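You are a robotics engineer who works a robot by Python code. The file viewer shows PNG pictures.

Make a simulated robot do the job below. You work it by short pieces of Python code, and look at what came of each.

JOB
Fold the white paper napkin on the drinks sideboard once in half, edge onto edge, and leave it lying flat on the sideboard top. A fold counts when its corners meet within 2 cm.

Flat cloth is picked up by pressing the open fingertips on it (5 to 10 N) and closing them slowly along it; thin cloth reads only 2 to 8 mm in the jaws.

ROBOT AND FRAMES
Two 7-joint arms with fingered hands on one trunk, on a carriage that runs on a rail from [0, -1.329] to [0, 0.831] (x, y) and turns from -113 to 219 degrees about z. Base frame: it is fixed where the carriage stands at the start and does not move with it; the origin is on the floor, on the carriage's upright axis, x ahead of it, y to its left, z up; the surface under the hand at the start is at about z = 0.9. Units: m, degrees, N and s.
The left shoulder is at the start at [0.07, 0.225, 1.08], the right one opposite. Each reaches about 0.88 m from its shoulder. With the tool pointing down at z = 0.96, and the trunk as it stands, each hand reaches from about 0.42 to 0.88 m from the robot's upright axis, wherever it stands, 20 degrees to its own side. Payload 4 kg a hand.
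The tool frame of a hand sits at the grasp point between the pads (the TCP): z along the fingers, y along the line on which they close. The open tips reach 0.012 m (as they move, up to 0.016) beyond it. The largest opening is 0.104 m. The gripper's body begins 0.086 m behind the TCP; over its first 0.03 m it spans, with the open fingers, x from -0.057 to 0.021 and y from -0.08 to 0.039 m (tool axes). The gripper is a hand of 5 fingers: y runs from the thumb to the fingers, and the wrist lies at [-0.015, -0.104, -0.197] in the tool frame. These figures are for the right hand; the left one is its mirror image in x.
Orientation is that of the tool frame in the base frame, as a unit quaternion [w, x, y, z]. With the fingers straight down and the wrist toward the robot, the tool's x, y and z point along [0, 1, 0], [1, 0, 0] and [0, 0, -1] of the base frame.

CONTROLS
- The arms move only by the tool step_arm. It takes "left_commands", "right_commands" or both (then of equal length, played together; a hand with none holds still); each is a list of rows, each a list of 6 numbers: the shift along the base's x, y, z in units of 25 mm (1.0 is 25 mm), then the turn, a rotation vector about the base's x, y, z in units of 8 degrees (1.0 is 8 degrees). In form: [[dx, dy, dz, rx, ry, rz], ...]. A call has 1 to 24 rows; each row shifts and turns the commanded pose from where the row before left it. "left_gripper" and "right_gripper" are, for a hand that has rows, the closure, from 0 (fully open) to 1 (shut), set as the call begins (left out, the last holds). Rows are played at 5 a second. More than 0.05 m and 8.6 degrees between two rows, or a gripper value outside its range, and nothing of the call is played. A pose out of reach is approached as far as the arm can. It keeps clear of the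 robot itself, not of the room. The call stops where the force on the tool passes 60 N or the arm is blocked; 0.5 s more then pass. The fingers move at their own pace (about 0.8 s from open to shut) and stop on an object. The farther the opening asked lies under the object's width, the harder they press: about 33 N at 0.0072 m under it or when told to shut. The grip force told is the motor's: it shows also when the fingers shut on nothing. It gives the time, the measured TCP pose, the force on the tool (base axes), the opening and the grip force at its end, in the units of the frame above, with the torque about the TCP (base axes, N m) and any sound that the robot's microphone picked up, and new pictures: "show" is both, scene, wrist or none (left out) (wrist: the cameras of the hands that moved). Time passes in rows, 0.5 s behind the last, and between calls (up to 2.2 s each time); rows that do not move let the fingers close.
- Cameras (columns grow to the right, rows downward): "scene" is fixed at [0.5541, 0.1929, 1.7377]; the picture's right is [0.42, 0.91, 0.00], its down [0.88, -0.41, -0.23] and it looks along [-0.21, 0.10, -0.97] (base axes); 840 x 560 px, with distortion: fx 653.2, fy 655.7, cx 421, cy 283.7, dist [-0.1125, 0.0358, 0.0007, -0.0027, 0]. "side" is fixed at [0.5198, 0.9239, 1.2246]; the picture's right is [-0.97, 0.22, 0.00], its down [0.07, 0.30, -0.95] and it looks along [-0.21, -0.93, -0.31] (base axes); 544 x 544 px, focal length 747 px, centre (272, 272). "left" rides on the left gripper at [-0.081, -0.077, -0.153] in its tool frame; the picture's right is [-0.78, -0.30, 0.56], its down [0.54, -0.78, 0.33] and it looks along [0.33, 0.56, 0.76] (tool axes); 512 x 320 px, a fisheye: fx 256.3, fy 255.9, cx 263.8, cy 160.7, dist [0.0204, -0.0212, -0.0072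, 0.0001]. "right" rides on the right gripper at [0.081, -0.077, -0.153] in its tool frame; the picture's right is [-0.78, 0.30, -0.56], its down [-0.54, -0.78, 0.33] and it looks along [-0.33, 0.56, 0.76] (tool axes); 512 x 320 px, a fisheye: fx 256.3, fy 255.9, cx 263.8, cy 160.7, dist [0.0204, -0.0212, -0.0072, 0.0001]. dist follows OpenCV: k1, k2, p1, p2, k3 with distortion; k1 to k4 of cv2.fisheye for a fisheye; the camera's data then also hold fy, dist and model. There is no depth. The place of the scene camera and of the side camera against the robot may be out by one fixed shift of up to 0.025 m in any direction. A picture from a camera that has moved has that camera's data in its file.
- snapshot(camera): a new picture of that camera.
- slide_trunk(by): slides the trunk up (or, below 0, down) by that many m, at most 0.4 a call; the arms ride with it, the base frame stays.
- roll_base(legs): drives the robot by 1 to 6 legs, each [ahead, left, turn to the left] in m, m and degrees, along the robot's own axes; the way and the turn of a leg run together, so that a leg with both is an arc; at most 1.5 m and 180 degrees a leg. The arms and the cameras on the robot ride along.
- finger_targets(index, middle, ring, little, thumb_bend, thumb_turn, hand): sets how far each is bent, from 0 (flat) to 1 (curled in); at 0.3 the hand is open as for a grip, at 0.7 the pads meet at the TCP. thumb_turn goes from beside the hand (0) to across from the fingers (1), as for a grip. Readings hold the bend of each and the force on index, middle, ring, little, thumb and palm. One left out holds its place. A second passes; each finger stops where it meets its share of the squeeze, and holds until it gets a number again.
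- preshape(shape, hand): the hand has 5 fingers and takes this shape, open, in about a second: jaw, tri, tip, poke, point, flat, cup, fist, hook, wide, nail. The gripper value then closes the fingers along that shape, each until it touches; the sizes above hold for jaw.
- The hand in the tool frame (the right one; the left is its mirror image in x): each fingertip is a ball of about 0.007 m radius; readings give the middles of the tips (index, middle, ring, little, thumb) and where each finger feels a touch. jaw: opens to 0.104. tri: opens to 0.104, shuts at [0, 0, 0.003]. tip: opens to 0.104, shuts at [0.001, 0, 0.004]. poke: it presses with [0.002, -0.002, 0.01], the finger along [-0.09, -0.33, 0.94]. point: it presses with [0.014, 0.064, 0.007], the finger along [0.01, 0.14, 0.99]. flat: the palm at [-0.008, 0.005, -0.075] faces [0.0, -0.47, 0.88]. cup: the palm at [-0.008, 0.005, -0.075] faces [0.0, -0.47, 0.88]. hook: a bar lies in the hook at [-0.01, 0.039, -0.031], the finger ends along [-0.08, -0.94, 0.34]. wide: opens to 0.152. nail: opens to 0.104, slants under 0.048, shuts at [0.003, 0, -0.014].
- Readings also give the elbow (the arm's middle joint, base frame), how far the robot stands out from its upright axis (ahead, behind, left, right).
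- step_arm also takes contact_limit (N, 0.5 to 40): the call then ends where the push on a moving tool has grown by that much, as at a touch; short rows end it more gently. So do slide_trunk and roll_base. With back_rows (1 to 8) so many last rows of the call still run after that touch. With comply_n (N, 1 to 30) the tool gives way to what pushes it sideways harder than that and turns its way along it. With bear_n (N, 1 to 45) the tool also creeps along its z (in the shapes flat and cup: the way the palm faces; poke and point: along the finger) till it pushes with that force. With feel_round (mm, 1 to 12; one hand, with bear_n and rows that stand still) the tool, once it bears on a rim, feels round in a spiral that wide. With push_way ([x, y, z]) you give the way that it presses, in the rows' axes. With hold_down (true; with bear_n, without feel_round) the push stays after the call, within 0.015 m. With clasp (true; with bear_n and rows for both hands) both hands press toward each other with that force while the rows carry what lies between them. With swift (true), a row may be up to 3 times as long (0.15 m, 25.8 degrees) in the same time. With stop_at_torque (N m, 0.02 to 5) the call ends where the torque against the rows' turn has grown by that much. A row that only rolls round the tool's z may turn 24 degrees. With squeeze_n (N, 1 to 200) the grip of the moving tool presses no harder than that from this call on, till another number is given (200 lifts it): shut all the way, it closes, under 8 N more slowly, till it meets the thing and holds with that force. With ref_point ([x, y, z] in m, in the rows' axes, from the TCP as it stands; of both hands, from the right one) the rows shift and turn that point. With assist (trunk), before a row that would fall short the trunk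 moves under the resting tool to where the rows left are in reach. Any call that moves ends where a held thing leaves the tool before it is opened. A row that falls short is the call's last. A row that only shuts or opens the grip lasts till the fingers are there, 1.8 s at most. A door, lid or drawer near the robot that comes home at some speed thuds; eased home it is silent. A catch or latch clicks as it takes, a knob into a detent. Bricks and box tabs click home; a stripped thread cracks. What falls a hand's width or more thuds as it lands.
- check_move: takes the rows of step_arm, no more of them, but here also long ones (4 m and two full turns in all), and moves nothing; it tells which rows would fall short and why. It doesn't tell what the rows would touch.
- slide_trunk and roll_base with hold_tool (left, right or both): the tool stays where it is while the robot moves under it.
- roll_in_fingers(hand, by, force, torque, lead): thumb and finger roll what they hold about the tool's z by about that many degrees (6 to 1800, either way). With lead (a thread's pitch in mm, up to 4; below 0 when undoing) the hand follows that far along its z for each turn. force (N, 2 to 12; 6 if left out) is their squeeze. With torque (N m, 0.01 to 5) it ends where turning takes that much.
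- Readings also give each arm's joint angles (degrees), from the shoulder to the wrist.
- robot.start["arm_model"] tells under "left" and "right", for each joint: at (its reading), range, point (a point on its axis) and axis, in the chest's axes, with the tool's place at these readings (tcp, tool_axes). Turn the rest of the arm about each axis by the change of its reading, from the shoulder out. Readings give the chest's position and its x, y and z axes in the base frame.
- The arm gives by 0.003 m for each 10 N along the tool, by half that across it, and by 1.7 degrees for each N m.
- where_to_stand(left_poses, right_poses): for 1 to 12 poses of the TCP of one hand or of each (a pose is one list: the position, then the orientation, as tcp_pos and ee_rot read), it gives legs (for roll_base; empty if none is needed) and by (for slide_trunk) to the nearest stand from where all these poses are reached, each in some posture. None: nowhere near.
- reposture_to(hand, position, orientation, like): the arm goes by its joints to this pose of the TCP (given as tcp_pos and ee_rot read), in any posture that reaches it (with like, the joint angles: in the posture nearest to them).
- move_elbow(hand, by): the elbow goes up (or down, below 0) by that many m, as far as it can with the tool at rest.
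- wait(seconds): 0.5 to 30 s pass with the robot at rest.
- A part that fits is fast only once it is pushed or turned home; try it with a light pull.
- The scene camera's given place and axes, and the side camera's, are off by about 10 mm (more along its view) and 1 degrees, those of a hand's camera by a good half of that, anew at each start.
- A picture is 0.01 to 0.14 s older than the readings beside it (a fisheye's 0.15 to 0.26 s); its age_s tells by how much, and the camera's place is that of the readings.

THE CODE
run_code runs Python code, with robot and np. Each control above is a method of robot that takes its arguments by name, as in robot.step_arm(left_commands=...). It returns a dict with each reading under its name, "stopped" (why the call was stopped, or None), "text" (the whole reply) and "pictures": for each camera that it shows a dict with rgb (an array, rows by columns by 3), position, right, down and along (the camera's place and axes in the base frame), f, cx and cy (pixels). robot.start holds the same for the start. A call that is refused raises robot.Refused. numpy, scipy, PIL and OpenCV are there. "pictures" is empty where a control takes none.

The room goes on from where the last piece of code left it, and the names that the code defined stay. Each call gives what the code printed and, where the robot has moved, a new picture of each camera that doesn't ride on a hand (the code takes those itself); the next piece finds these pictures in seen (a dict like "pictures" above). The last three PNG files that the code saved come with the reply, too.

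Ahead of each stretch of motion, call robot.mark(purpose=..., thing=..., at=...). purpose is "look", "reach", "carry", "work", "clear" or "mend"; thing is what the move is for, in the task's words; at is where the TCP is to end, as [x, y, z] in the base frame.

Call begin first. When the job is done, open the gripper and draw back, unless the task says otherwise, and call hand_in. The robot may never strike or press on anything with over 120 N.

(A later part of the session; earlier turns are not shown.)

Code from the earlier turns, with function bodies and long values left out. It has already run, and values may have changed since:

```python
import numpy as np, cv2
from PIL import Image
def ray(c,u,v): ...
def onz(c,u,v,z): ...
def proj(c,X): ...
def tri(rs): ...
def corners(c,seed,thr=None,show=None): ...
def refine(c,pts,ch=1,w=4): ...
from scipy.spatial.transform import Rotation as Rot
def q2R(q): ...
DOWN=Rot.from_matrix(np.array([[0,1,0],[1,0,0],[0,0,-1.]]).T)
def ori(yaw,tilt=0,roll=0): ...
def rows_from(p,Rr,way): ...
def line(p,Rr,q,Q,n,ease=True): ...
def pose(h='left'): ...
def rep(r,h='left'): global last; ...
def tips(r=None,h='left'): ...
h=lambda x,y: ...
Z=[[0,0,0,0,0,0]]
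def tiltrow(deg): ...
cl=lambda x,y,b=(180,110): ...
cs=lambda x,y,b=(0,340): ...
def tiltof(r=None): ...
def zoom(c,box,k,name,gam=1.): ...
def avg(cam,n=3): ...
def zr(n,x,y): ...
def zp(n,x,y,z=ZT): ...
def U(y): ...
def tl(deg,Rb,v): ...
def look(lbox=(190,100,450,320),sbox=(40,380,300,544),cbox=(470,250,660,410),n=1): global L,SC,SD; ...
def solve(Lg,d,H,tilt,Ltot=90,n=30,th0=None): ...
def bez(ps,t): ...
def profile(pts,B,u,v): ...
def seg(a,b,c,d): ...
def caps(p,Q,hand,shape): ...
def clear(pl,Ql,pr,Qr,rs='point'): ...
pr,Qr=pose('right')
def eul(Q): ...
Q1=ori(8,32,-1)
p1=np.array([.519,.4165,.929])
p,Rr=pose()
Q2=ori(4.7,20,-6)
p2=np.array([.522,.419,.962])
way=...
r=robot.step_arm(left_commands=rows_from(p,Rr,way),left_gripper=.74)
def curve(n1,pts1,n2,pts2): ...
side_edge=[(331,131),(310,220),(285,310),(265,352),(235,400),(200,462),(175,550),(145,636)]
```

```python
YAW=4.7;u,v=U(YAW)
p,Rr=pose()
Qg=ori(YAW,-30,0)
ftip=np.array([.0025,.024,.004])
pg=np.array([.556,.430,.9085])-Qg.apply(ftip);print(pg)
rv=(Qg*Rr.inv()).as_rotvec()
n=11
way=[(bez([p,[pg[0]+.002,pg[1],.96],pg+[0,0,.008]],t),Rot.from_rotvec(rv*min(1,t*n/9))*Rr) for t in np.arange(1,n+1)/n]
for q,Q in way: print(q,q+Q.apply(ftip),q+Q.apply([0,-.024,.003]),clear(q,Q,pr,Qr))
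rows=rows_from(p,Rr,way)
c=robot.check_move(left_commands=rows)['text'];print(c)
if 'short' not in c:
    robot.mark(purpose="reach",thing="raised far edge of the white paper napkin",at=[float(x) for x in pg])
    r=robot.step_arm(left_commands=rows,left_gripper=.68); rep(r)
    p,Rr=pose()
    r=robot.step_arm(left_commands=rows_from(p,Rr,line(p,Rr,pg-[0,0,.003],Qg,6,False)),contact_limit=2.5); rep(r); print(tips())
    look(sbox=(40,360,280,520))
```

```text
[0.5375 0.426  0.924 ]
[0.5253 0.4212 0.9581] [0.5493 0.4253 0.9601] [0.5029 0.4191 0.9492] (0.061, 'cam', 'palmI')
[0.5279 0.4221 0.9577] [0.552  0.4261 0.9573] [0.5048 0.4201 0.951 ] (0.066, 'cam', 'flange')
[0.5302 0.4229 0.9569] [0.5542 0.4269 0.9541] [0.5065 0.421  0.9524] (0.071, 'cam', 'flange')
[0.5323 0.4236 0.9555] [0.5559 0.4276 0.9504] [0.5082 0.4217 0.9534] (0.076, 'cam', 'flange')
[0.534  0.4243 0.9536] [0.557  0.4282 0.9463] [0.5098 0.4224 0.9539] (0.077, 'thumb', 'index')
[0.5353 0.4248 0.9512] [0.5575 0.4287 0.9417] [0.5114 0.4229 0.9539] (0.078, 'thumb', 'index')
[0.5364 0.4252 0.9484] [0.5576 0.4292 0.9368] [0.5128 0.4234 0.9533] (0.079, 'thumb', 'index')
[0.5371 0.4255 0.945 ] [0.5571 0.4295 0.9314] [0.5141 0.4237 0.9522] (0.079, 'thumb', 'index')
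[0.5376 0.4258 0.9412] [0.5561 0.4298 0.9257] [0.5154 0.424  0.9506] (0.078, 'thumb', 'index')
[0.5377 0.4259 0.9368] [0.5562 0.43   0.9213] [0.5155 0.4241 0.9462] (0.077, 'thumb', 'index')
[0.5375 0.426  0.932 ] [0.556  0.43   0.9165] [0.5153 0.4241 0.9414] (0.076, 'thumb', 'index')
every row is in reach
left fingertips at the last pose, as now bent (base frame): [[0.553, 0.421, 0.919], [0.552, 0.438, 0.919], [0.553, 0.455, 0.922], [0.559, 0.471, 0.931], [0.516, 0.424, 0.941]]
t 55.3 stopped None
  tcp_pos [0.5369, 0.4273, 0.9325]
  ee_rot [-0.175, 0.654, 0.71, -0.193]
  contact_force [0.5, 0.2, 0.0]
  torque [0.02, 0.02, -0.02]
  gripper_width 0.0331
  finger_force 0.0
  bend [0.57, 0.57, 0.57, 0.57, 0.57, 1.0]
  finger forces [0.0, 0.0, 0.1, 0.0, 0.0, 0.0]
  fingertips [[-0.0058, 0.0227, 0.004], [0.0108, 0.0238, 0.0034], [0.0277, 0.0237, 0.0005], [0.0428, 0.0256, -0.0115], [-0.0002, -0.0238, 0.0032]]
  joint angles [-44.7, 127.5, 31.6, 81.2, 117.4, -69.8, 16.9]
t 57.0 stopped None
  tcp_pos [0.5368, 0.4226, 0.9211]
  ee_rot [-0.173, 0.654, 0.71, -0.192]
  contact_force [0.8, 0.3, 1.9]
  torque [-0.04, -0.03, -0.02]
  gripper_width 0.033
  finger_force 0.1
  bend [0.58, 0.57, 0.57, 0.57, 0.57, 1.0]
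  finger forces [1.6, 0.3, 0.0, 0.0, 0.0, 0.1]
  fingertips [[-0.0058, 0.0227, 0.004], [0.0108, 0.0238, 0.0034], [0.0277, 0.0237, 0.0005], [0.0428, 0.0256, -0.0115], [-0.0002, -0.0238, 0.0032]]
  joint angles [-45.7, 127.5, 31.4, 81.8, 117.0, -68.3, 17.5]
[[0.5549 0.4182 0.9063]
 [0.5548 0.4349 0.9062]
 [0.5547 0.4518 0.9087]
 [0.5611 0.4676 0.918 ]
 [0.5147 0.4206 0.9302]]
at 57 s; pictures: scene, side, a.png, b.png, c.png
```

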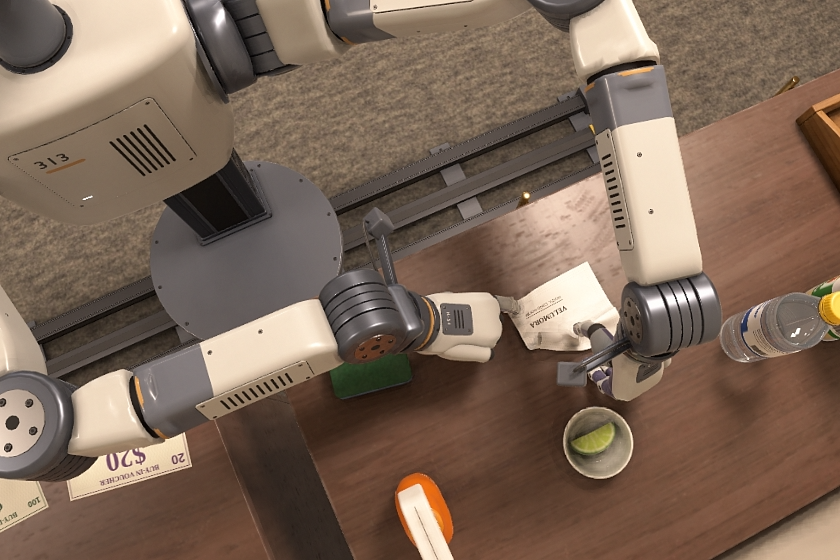

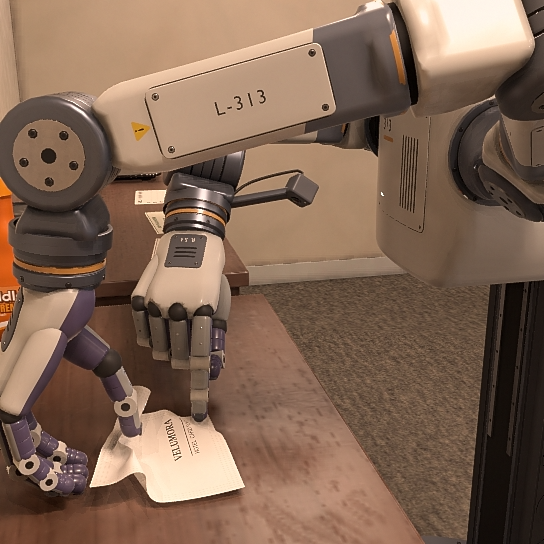

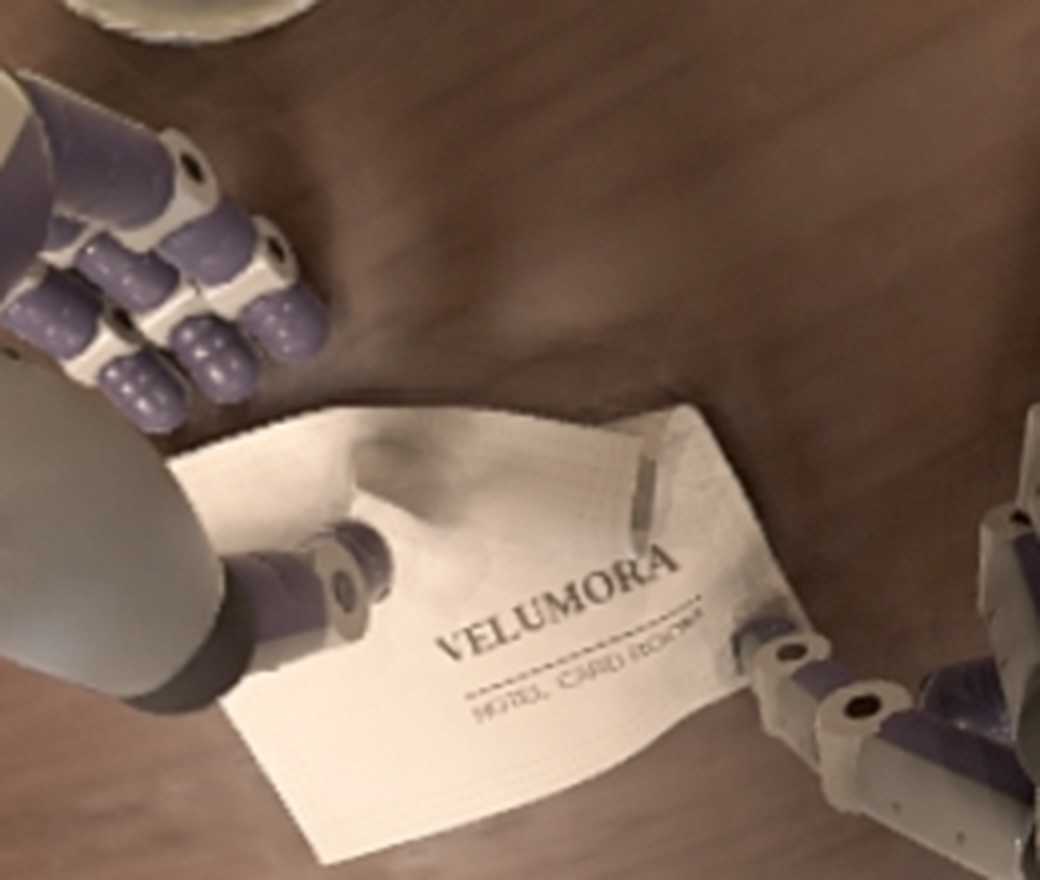

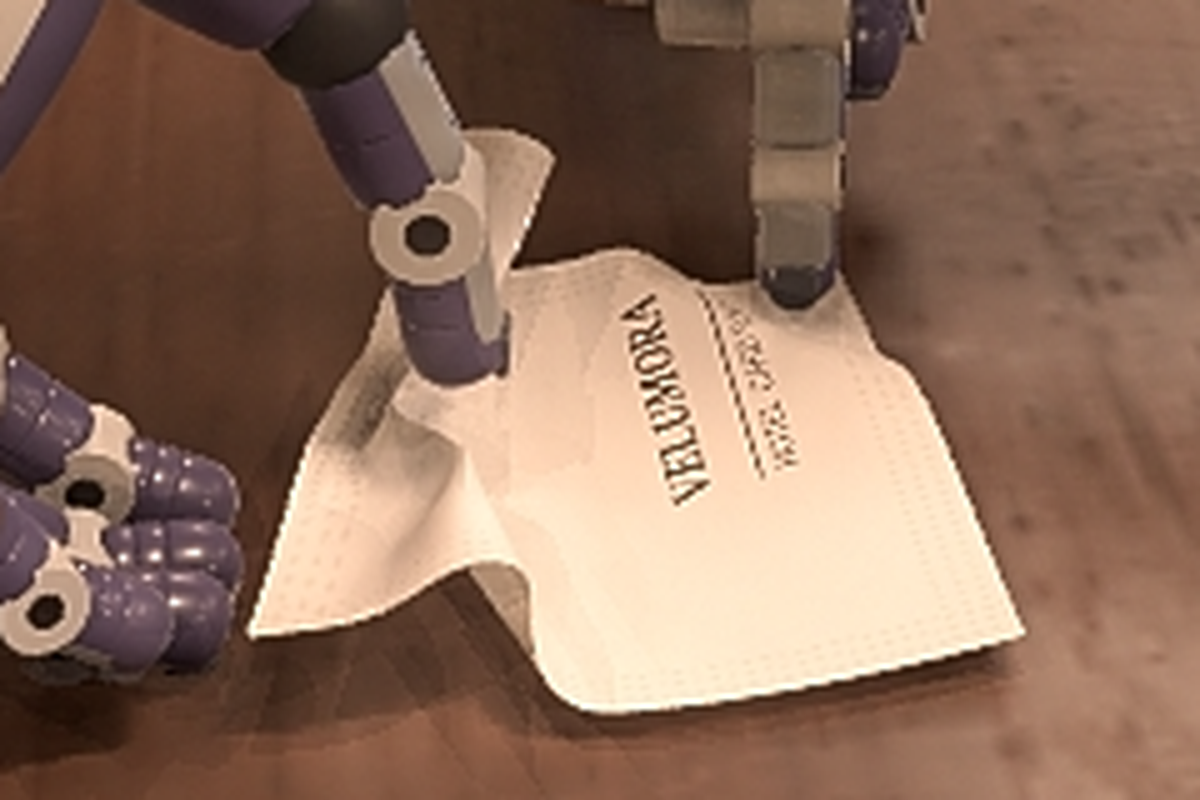

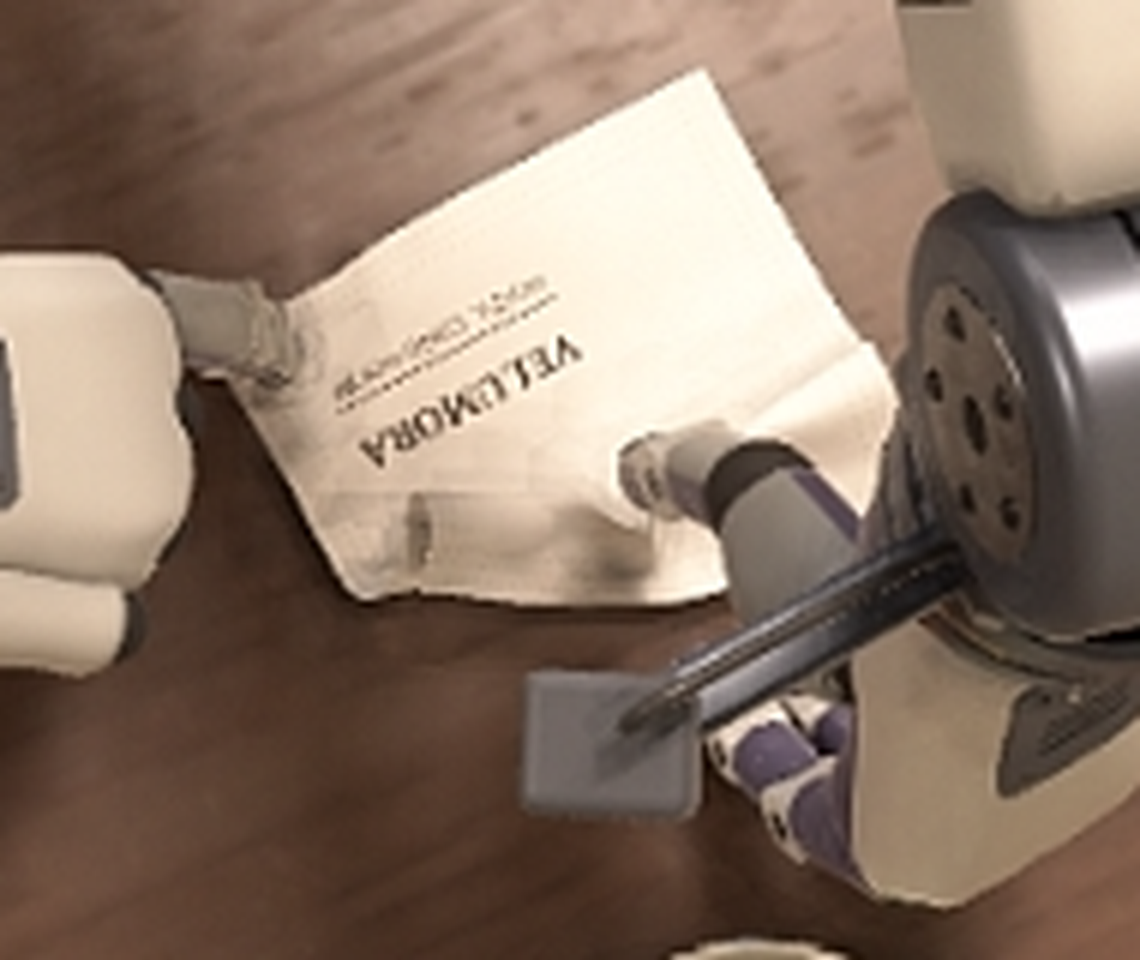

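```python
se=[(x+100,y) for x,y in side_edge]
print(curve('L',[(642,436),(560,421),(480,408),(400,404),(335,406),(280,420),(220,441),(168,461)],'SD',se))
print('dimple',tri([zr('SD',393,408),zr('L',355,487)]),'B',tri([zr('SD',1026,633),zr('L',323,864)]),tri([zr('SD',1026,633),zr('SC',703,68)]))
SDh=avg('side',3); 
a=np.array(Image.fromarray(SDh['rgb']).crop((40,410,170,510)).resize((1300,1000),Image.LANCZOS))
for uu,vv in proj(SDh,tips()): cv2.circle(a,(int((uu-40+.5)*10),int((vv-410+.5)*10)),5,(0,255,0),-1)
Image.fromarray(a).save('b.png')
```

```text
[[0.5139 0.3636 0.9399 0.0003]
 [0.5191 0.3762 0.9287 0.    ]
 [0.5253 0.39   0.9189 0.0001]
 [0.5319 0.404  0.9154 0.0001]
 [0.5367 0.4161 0.9141 0.    ]
 [0.5389 0.4279 0.9136 0.0001]
 [0.5404 0.4407 0.9155 0.    ]
 [0.5415 0.452  0.9181 0.    ]]
dimple (array([0.5226, 0.4174, 0.9211]), [np.float64(0.0004638729705289407), np.float64(0.0004638729705290101)]) B (array([0.4376, 0.4765, 0.9079]), [np.float64(0.00018224418831829938), np.float64(0.00018224418831843593)]) (array([0.4385, 0.4765, 0.9077]), [np.float64(0.0008174336306465985), np.float64(0.0008174336306465353)])
at 57 s; pictures: b.png
```

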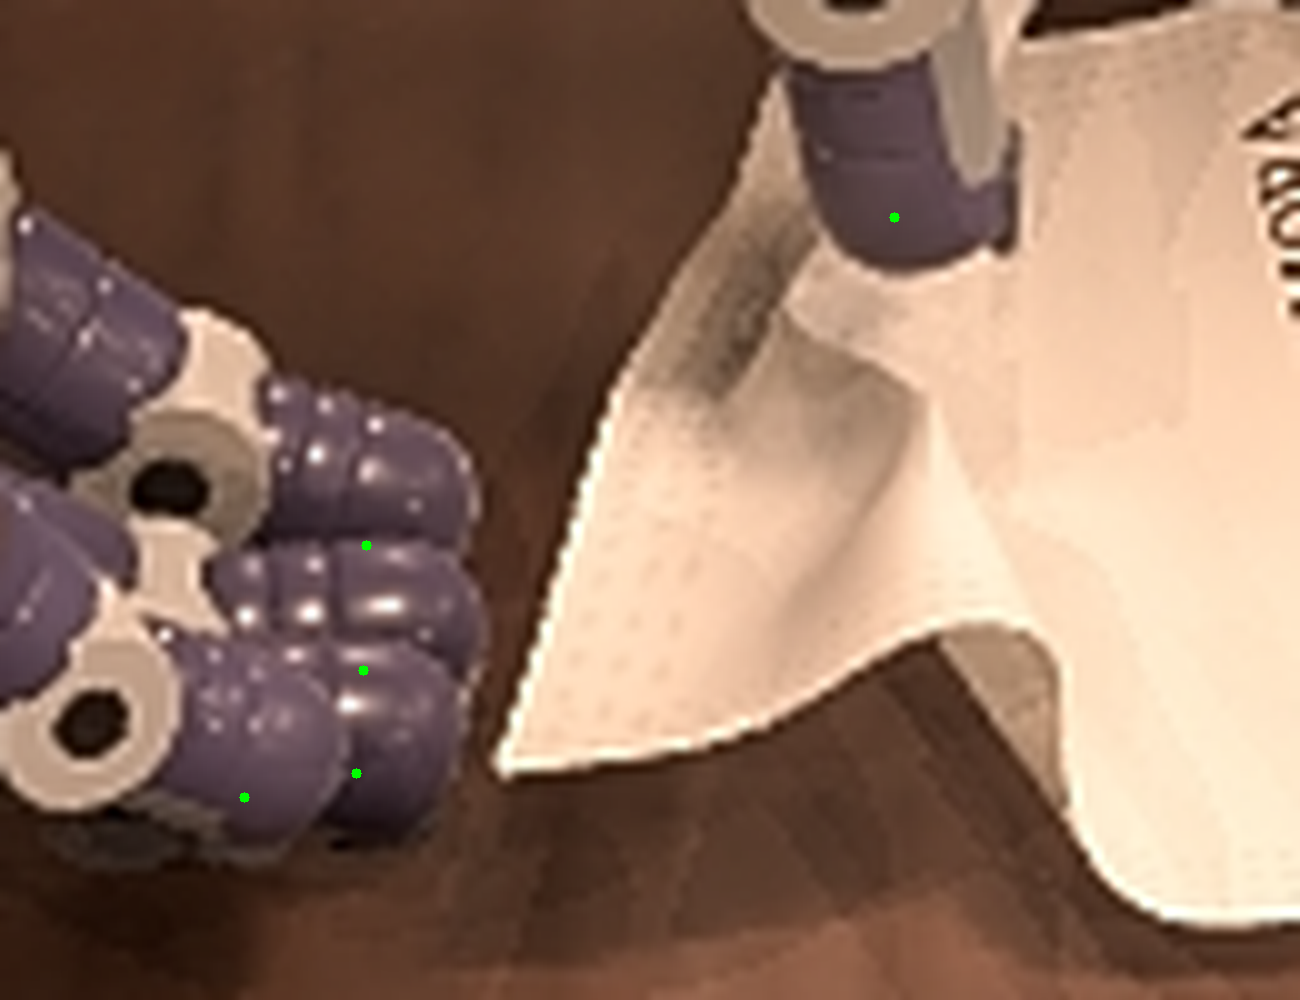

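```python
p,Rr=pose()
tgt=p-u*.017+v*.003+[0,0,.0008]
robot.mark(purpose="reach",thing="raised far edge of the white paper napkin: fingertips under it",at=[float(x) for x in tgt])
r=robot.step_arm(left_commands=rows_from(p,Rr,line(p,Rr,tgt,Rr,5,False))); rep(r); print(tips())
look(sbox=(40,360,280,520))
```

```text
t 58.5 stopped None
  tcp_pos [0.52, 0.4251, 0.9234]
  ee_rot [-0.173, 0.654, 0.71, -0.192]
  contact_force [0.4, -0.3, 2.4]
  torque [-0.04, -0.04, -0.01]
  gripper_width 0.0332
  finger_force 0.0
  bend [0.57, 0.57, 0.57, 0.57, 0.56, 1.0]
  finger forces [1.9, 0.0, 0.1, 0.0, 0.0, 0.0]
  fingertips [[-0.0058, 0.0242, 0.004], [0.0109, 0.0232, 0.0046], [0.0277, 0.0237, 0.0005], [0.0428, 0.0256, -0.0115], [-0.0002, -0.0238, 0.0032]]
  joint angles [-42.5, 125.0, 30.0, 85.7, 115.2, -68.7, 18.9]
[[0.5394 0.4208 0.9079]
 [0.5368 0.4374 0.9078]
 [0.5379 0.4543 0.911 ]
 [0.5443 0.4701 0.9203]
 [0.4979 0.4231 0.9325]]
at 59 s; pictures: scene, side, a.png, b.png, c.png
```

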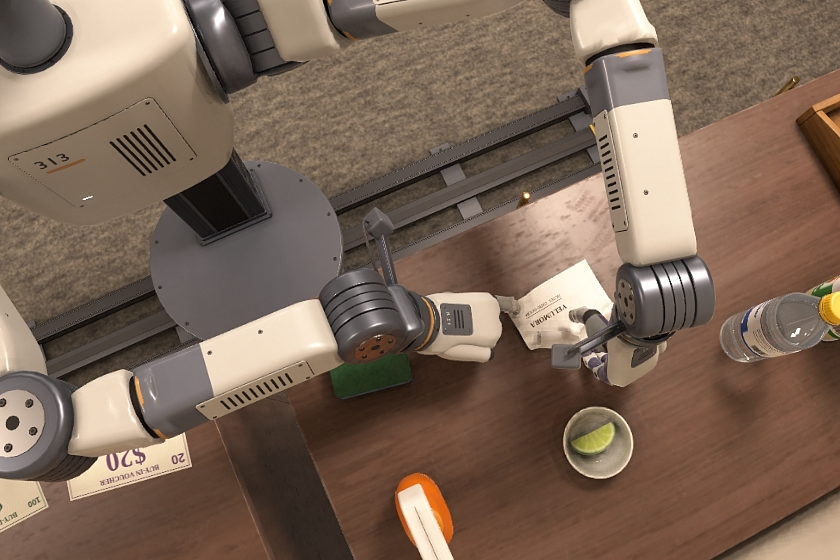

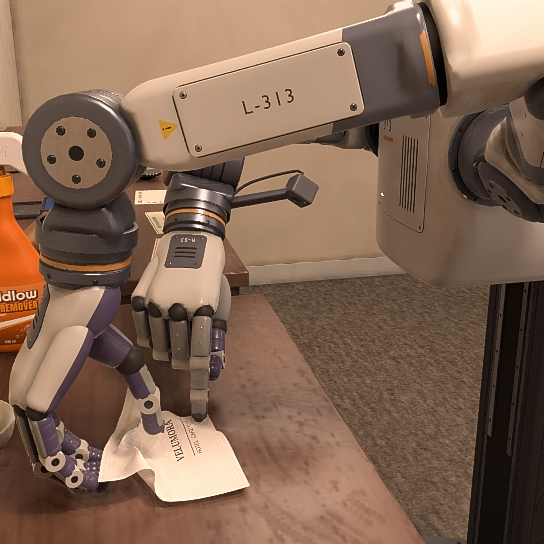

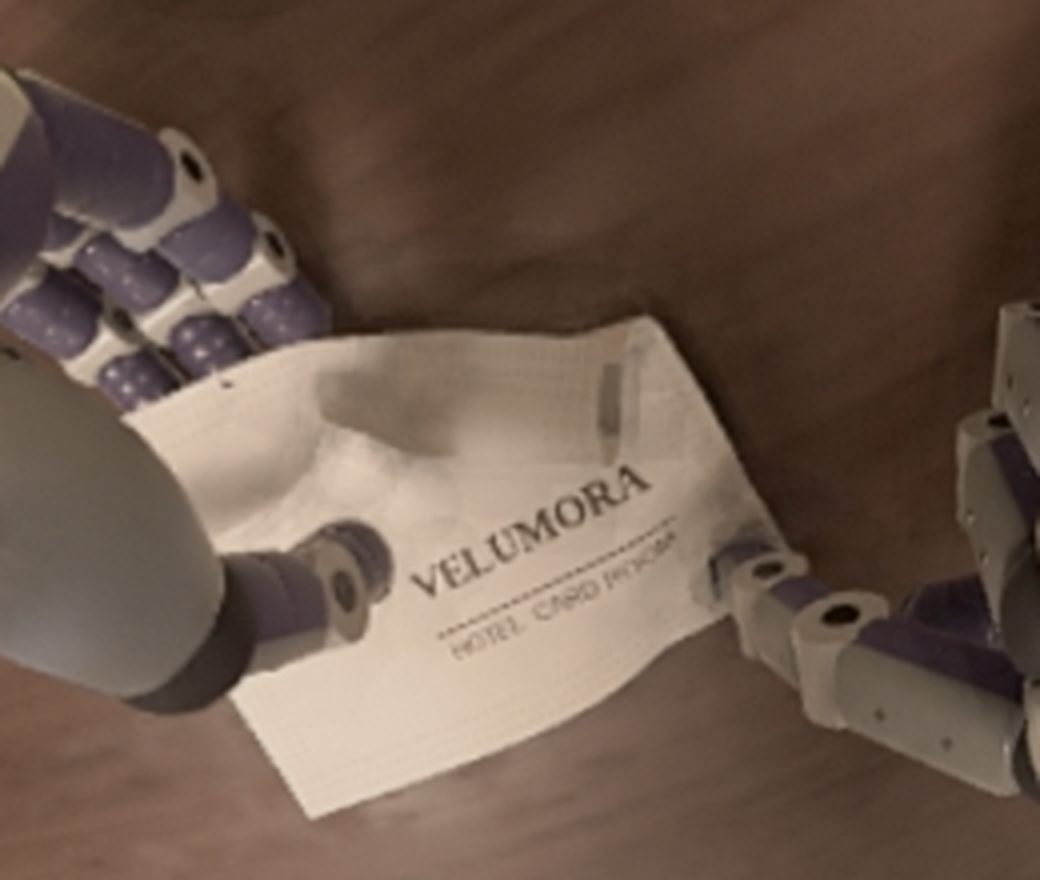

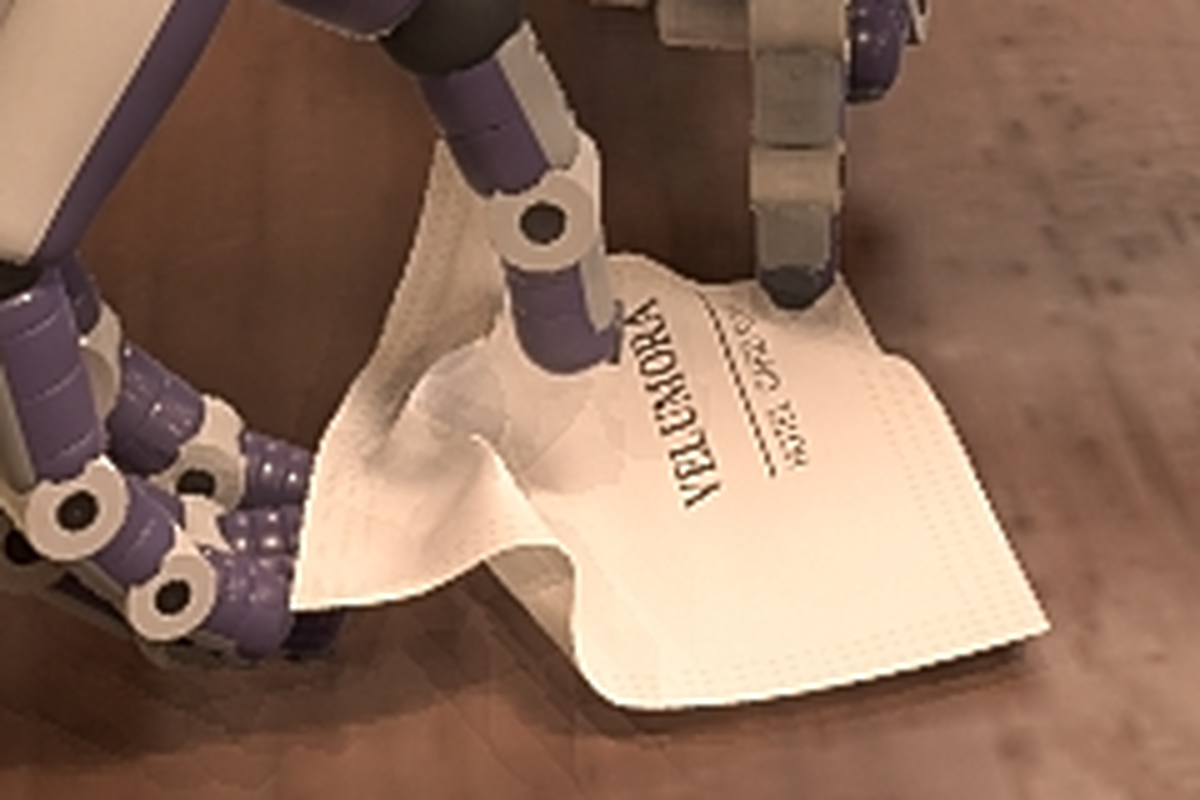

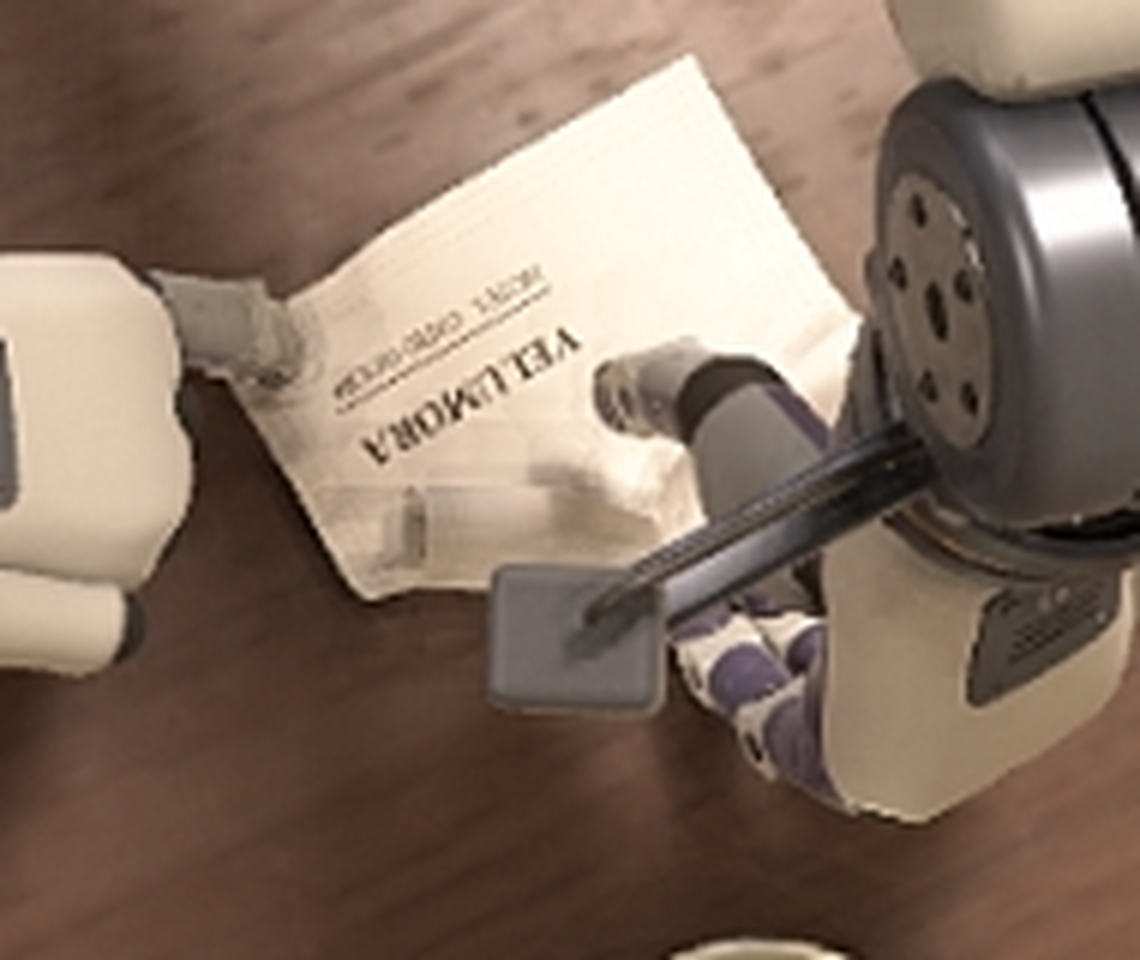

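```python
p,Rr=pose()
tgt=p+u*.005+[0,0,.003]
robot.mark(purpose="work",thing="pinch the far edge of the white paper napkin",at=[float(x) for x in tgt])
r=robot.step_arm(left_commands=rows_from(p,Rr,line(p,Rr,tgt,Rr,2,False)),left_gripper=.87); rep(r); print(tips())
look(sbox=(40,360,280,520))
```

```text
t 59.4 stopped None
  tcp_pos [0.5254, 0.4257, 0.9254]
  ee_rot [-0.176, 0.653, 0.711, -0.191]
  contact_force [0.2, -0.1, 0.0]
  torque [-0.03, -0.01, 0.03]
  gripper_width 0.018
  finger_force 5.9
  bend [0.64, 0.64, 0.66, 0.66, 0.64, 1.0]
  finger forces [0.1, 0.0, 0.0, 0.0, 0.1, 0.0]
  fingertips [[-0.0052, 0.0153, 0.0046], [0.0111, 0.0156, 0.0029], [0.0271, 0.013, 0.0011], [0.0431, 0.0149, -0.0124], [-0.0003, -0.0132, 0.0019]]
  joint angles [-43.1, 125.8, 30.3, 84.7, 115.5, -68.9, 18.6]
[[0.5367 0.4215 0.9137]
 [0.5365 0.4378 0.9151]
 [0.5338 0.4536 0.9179]
 [0.5408 0.4703 0.9287]
 [0.5131 0.4243 0.9304]]
at 60 s; pictures: scene, side, a.png, b.png, c.png
```

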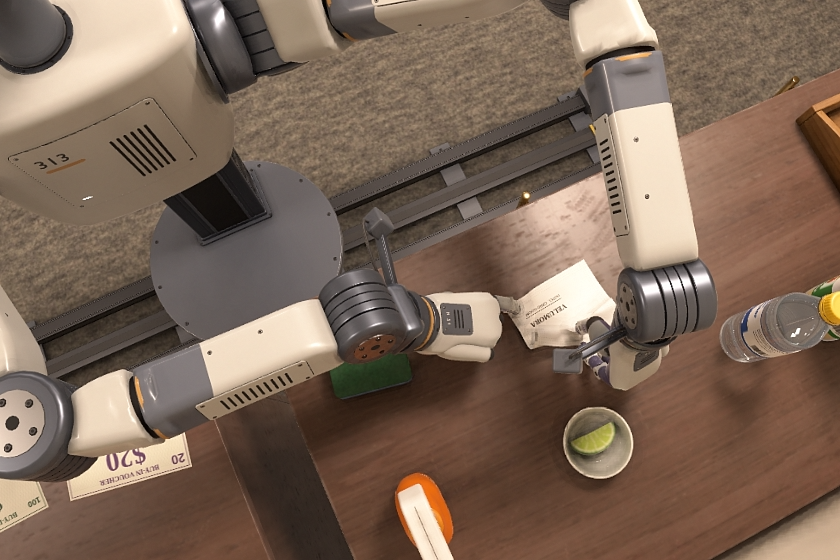

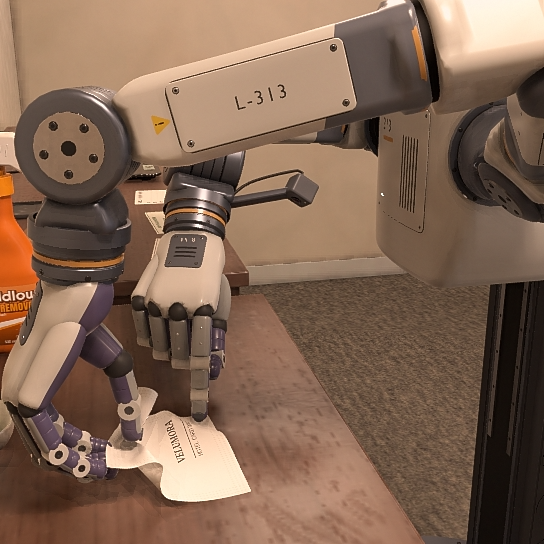

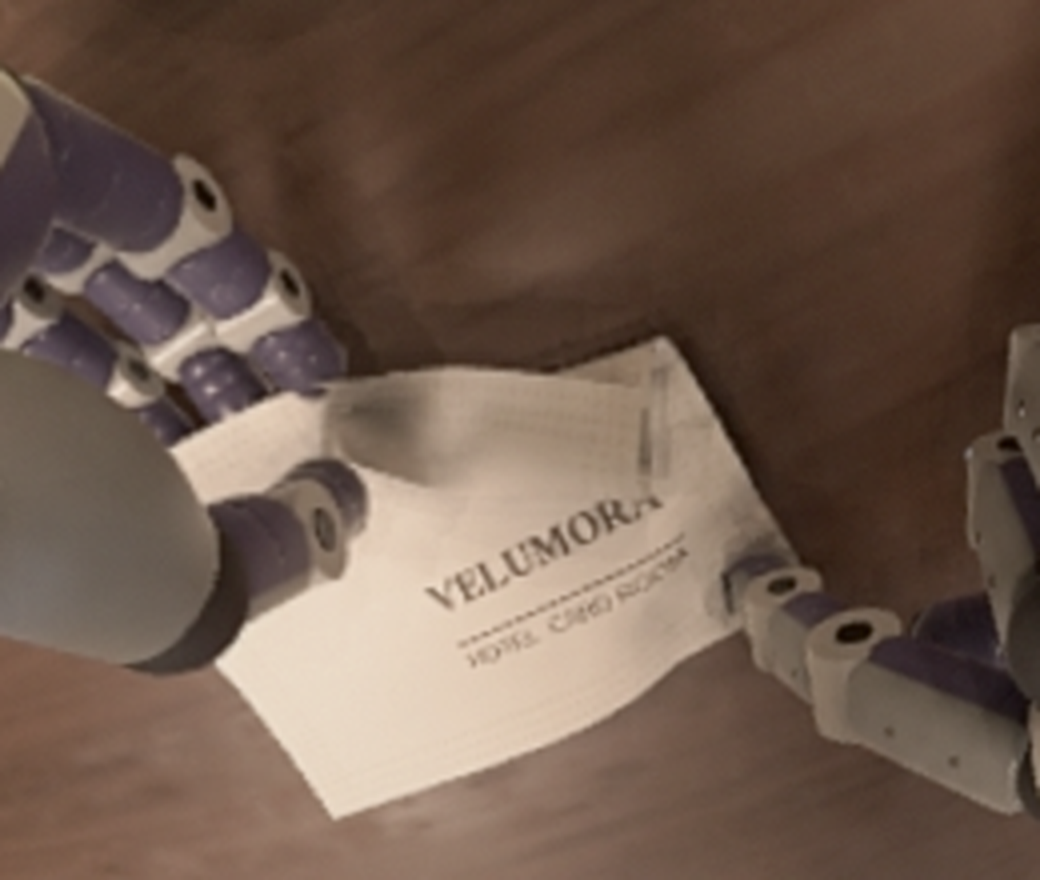

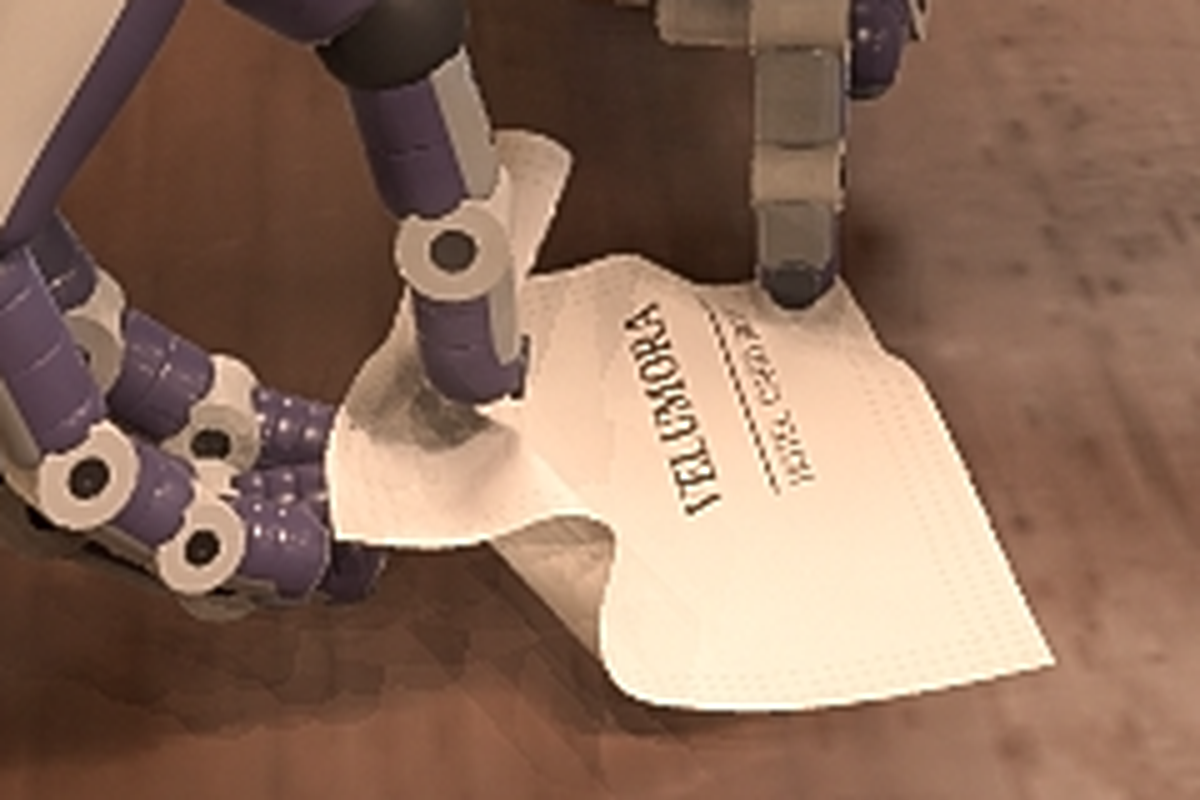

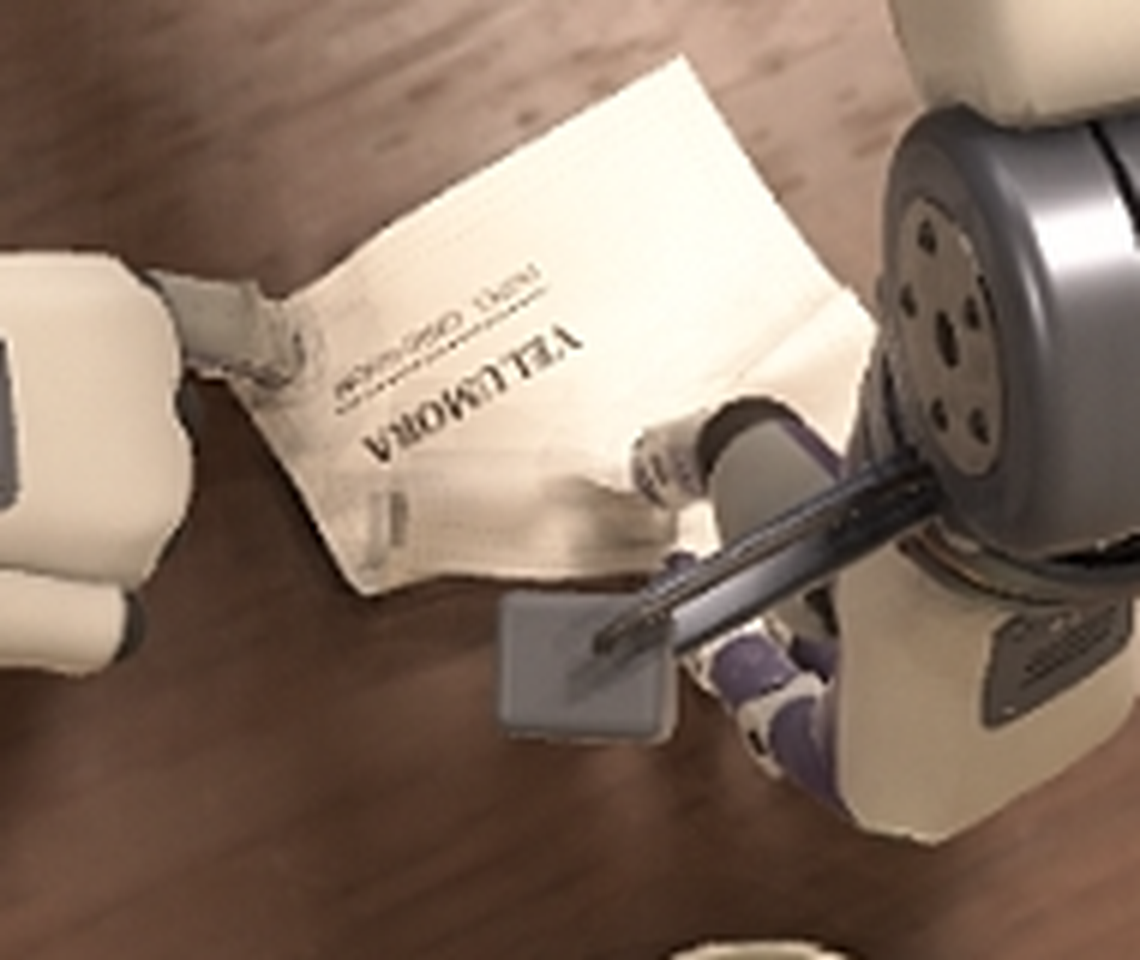

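```python
L=avg('left',3);SD=avg('side',3)
zoom(L,(220,165,320,255),10,'a.png',.8); zoom(SD,(70,405,180,495),10,'b.png')
RC=avg('right',2); zoom(RC,(230,40,400,170),6,'c.png',.8)
```

```text
at 60 s; pictures: a.png, b.png, c.png
```

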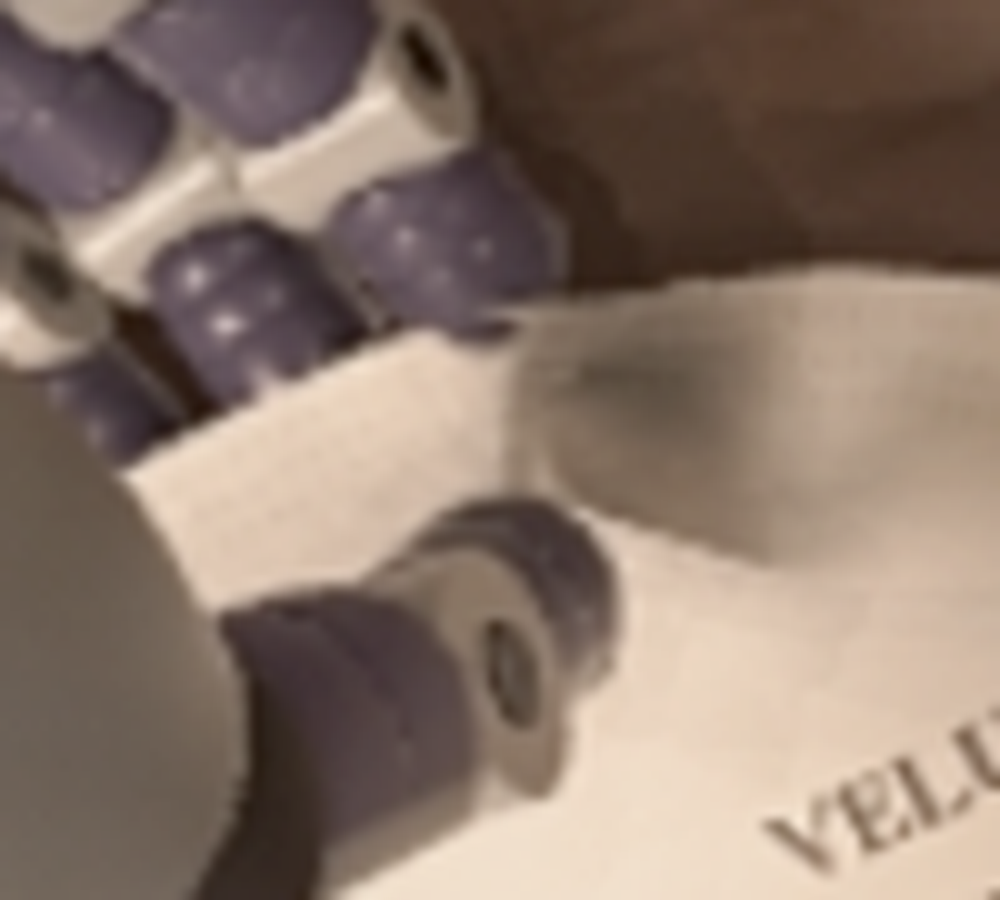

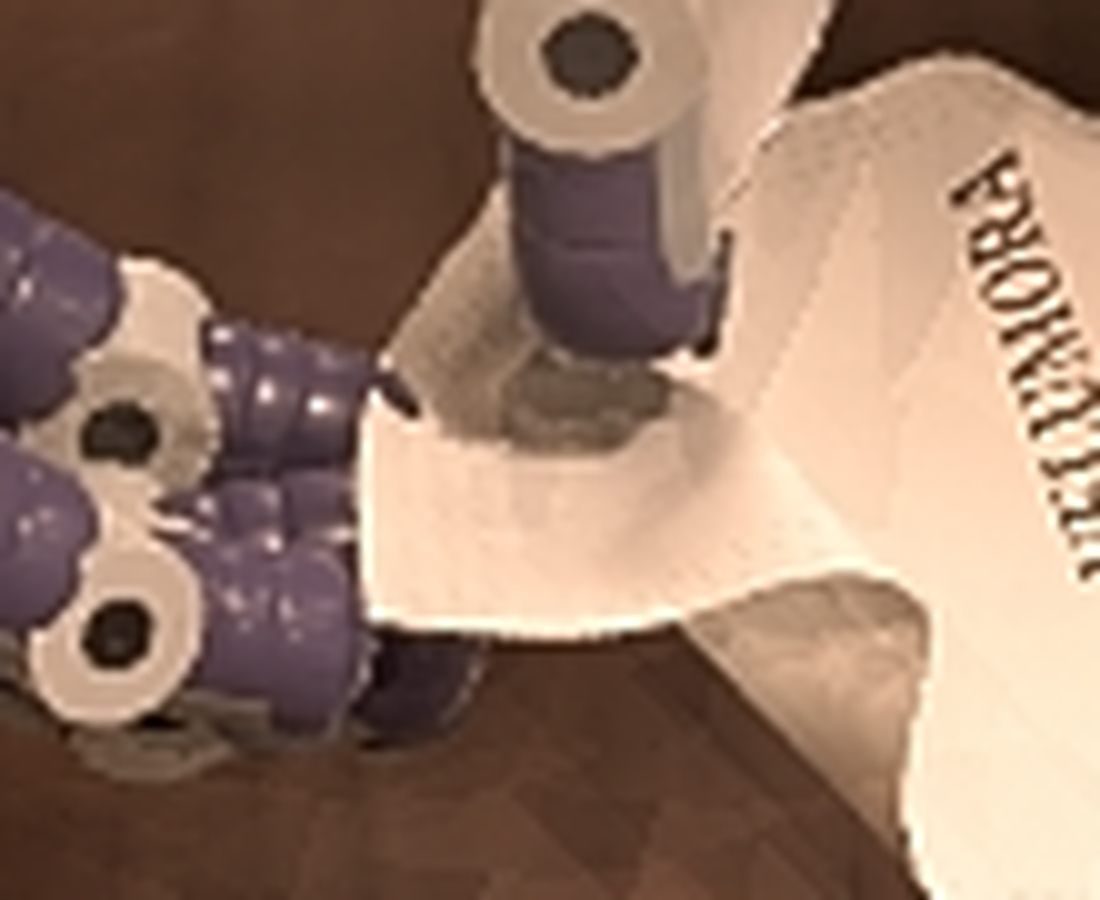

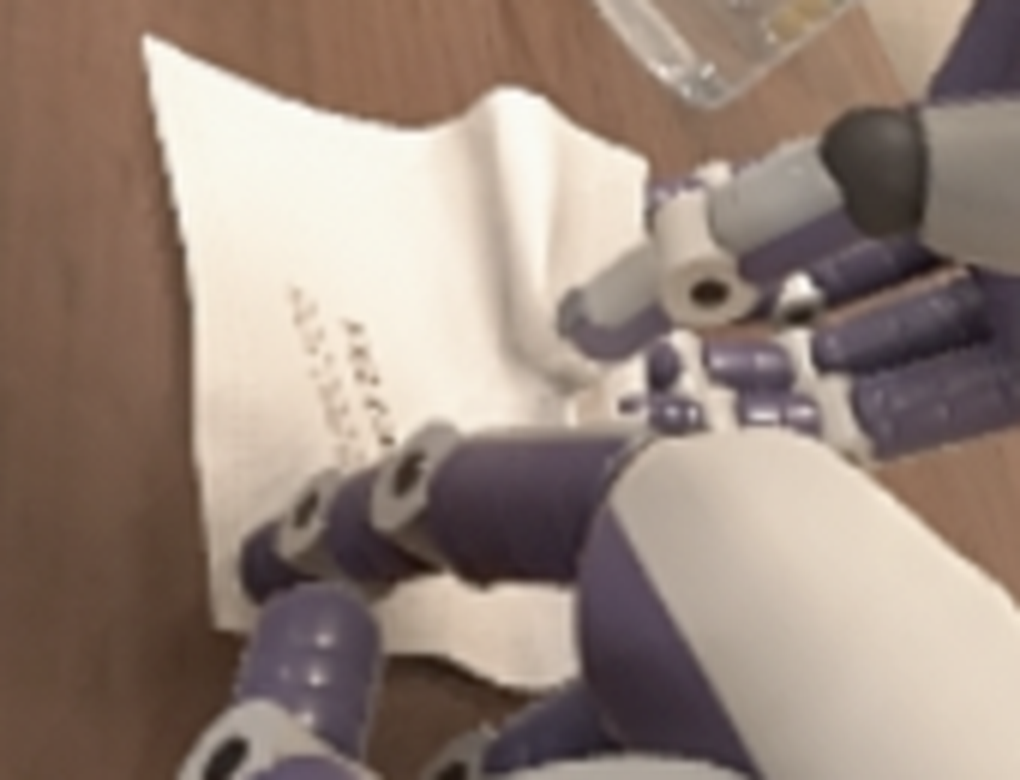

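```python
p,Rr=pose()
tgt=p-u*.003-[0,0,.003]
robot.mark(purpose="work",thing="pinch the far edge of the white paper napkin",at=[float(x) for x in tgt])
r=robot.step_arm(left_commands=rows_from(p,Rr,[(tgt,Rr)])+Z*5,left_gripper=1.0,squeeze_n=7); rep(r); print(tips())
look(sbox=(40,360,280,520))
```

```text
t 61.4 stopped None
  tcp_pos [0.5212, 0.4241, 0.9226]
  ee_rot [-0.176, 0.653, 0.712, -0.189]
  contact_force [-0.1, -0.3, -0.4]
  torque [0.02, 0.02, -0.02]
  gripper_width 0.0066
  finger_force 6.7
  bend [0.7, 0.7, 0.7, 0.71, 0.68, 1.0]
  finger forces [0.0, 0.0, 0.1, 0.0, 0.0, 0.1]
  fingertips [[-0.0055, 0.0077, 0.0027], [0.0114, 0.0082, 0.0028], [0.0275, 0.005, 0.0011], [0.0429, 0.0071, -0.0128], [-0.0007, -0.0033, 0.0002]]
  joint angles [-42.8, 125.3, 29.9, 85.7, 114.9, -68.4, 19.2]
[[0.527  0.4191 0.9164]
 [0.5259 0.436  0.9161]
 [0.5226 0.4518 0.9193]
 [0.53   0.4679 0.9303]
 [0.5183 0.4231 0.9241]]
at 61 s; pictures: scene, side, a.png, b.png, c.png
```

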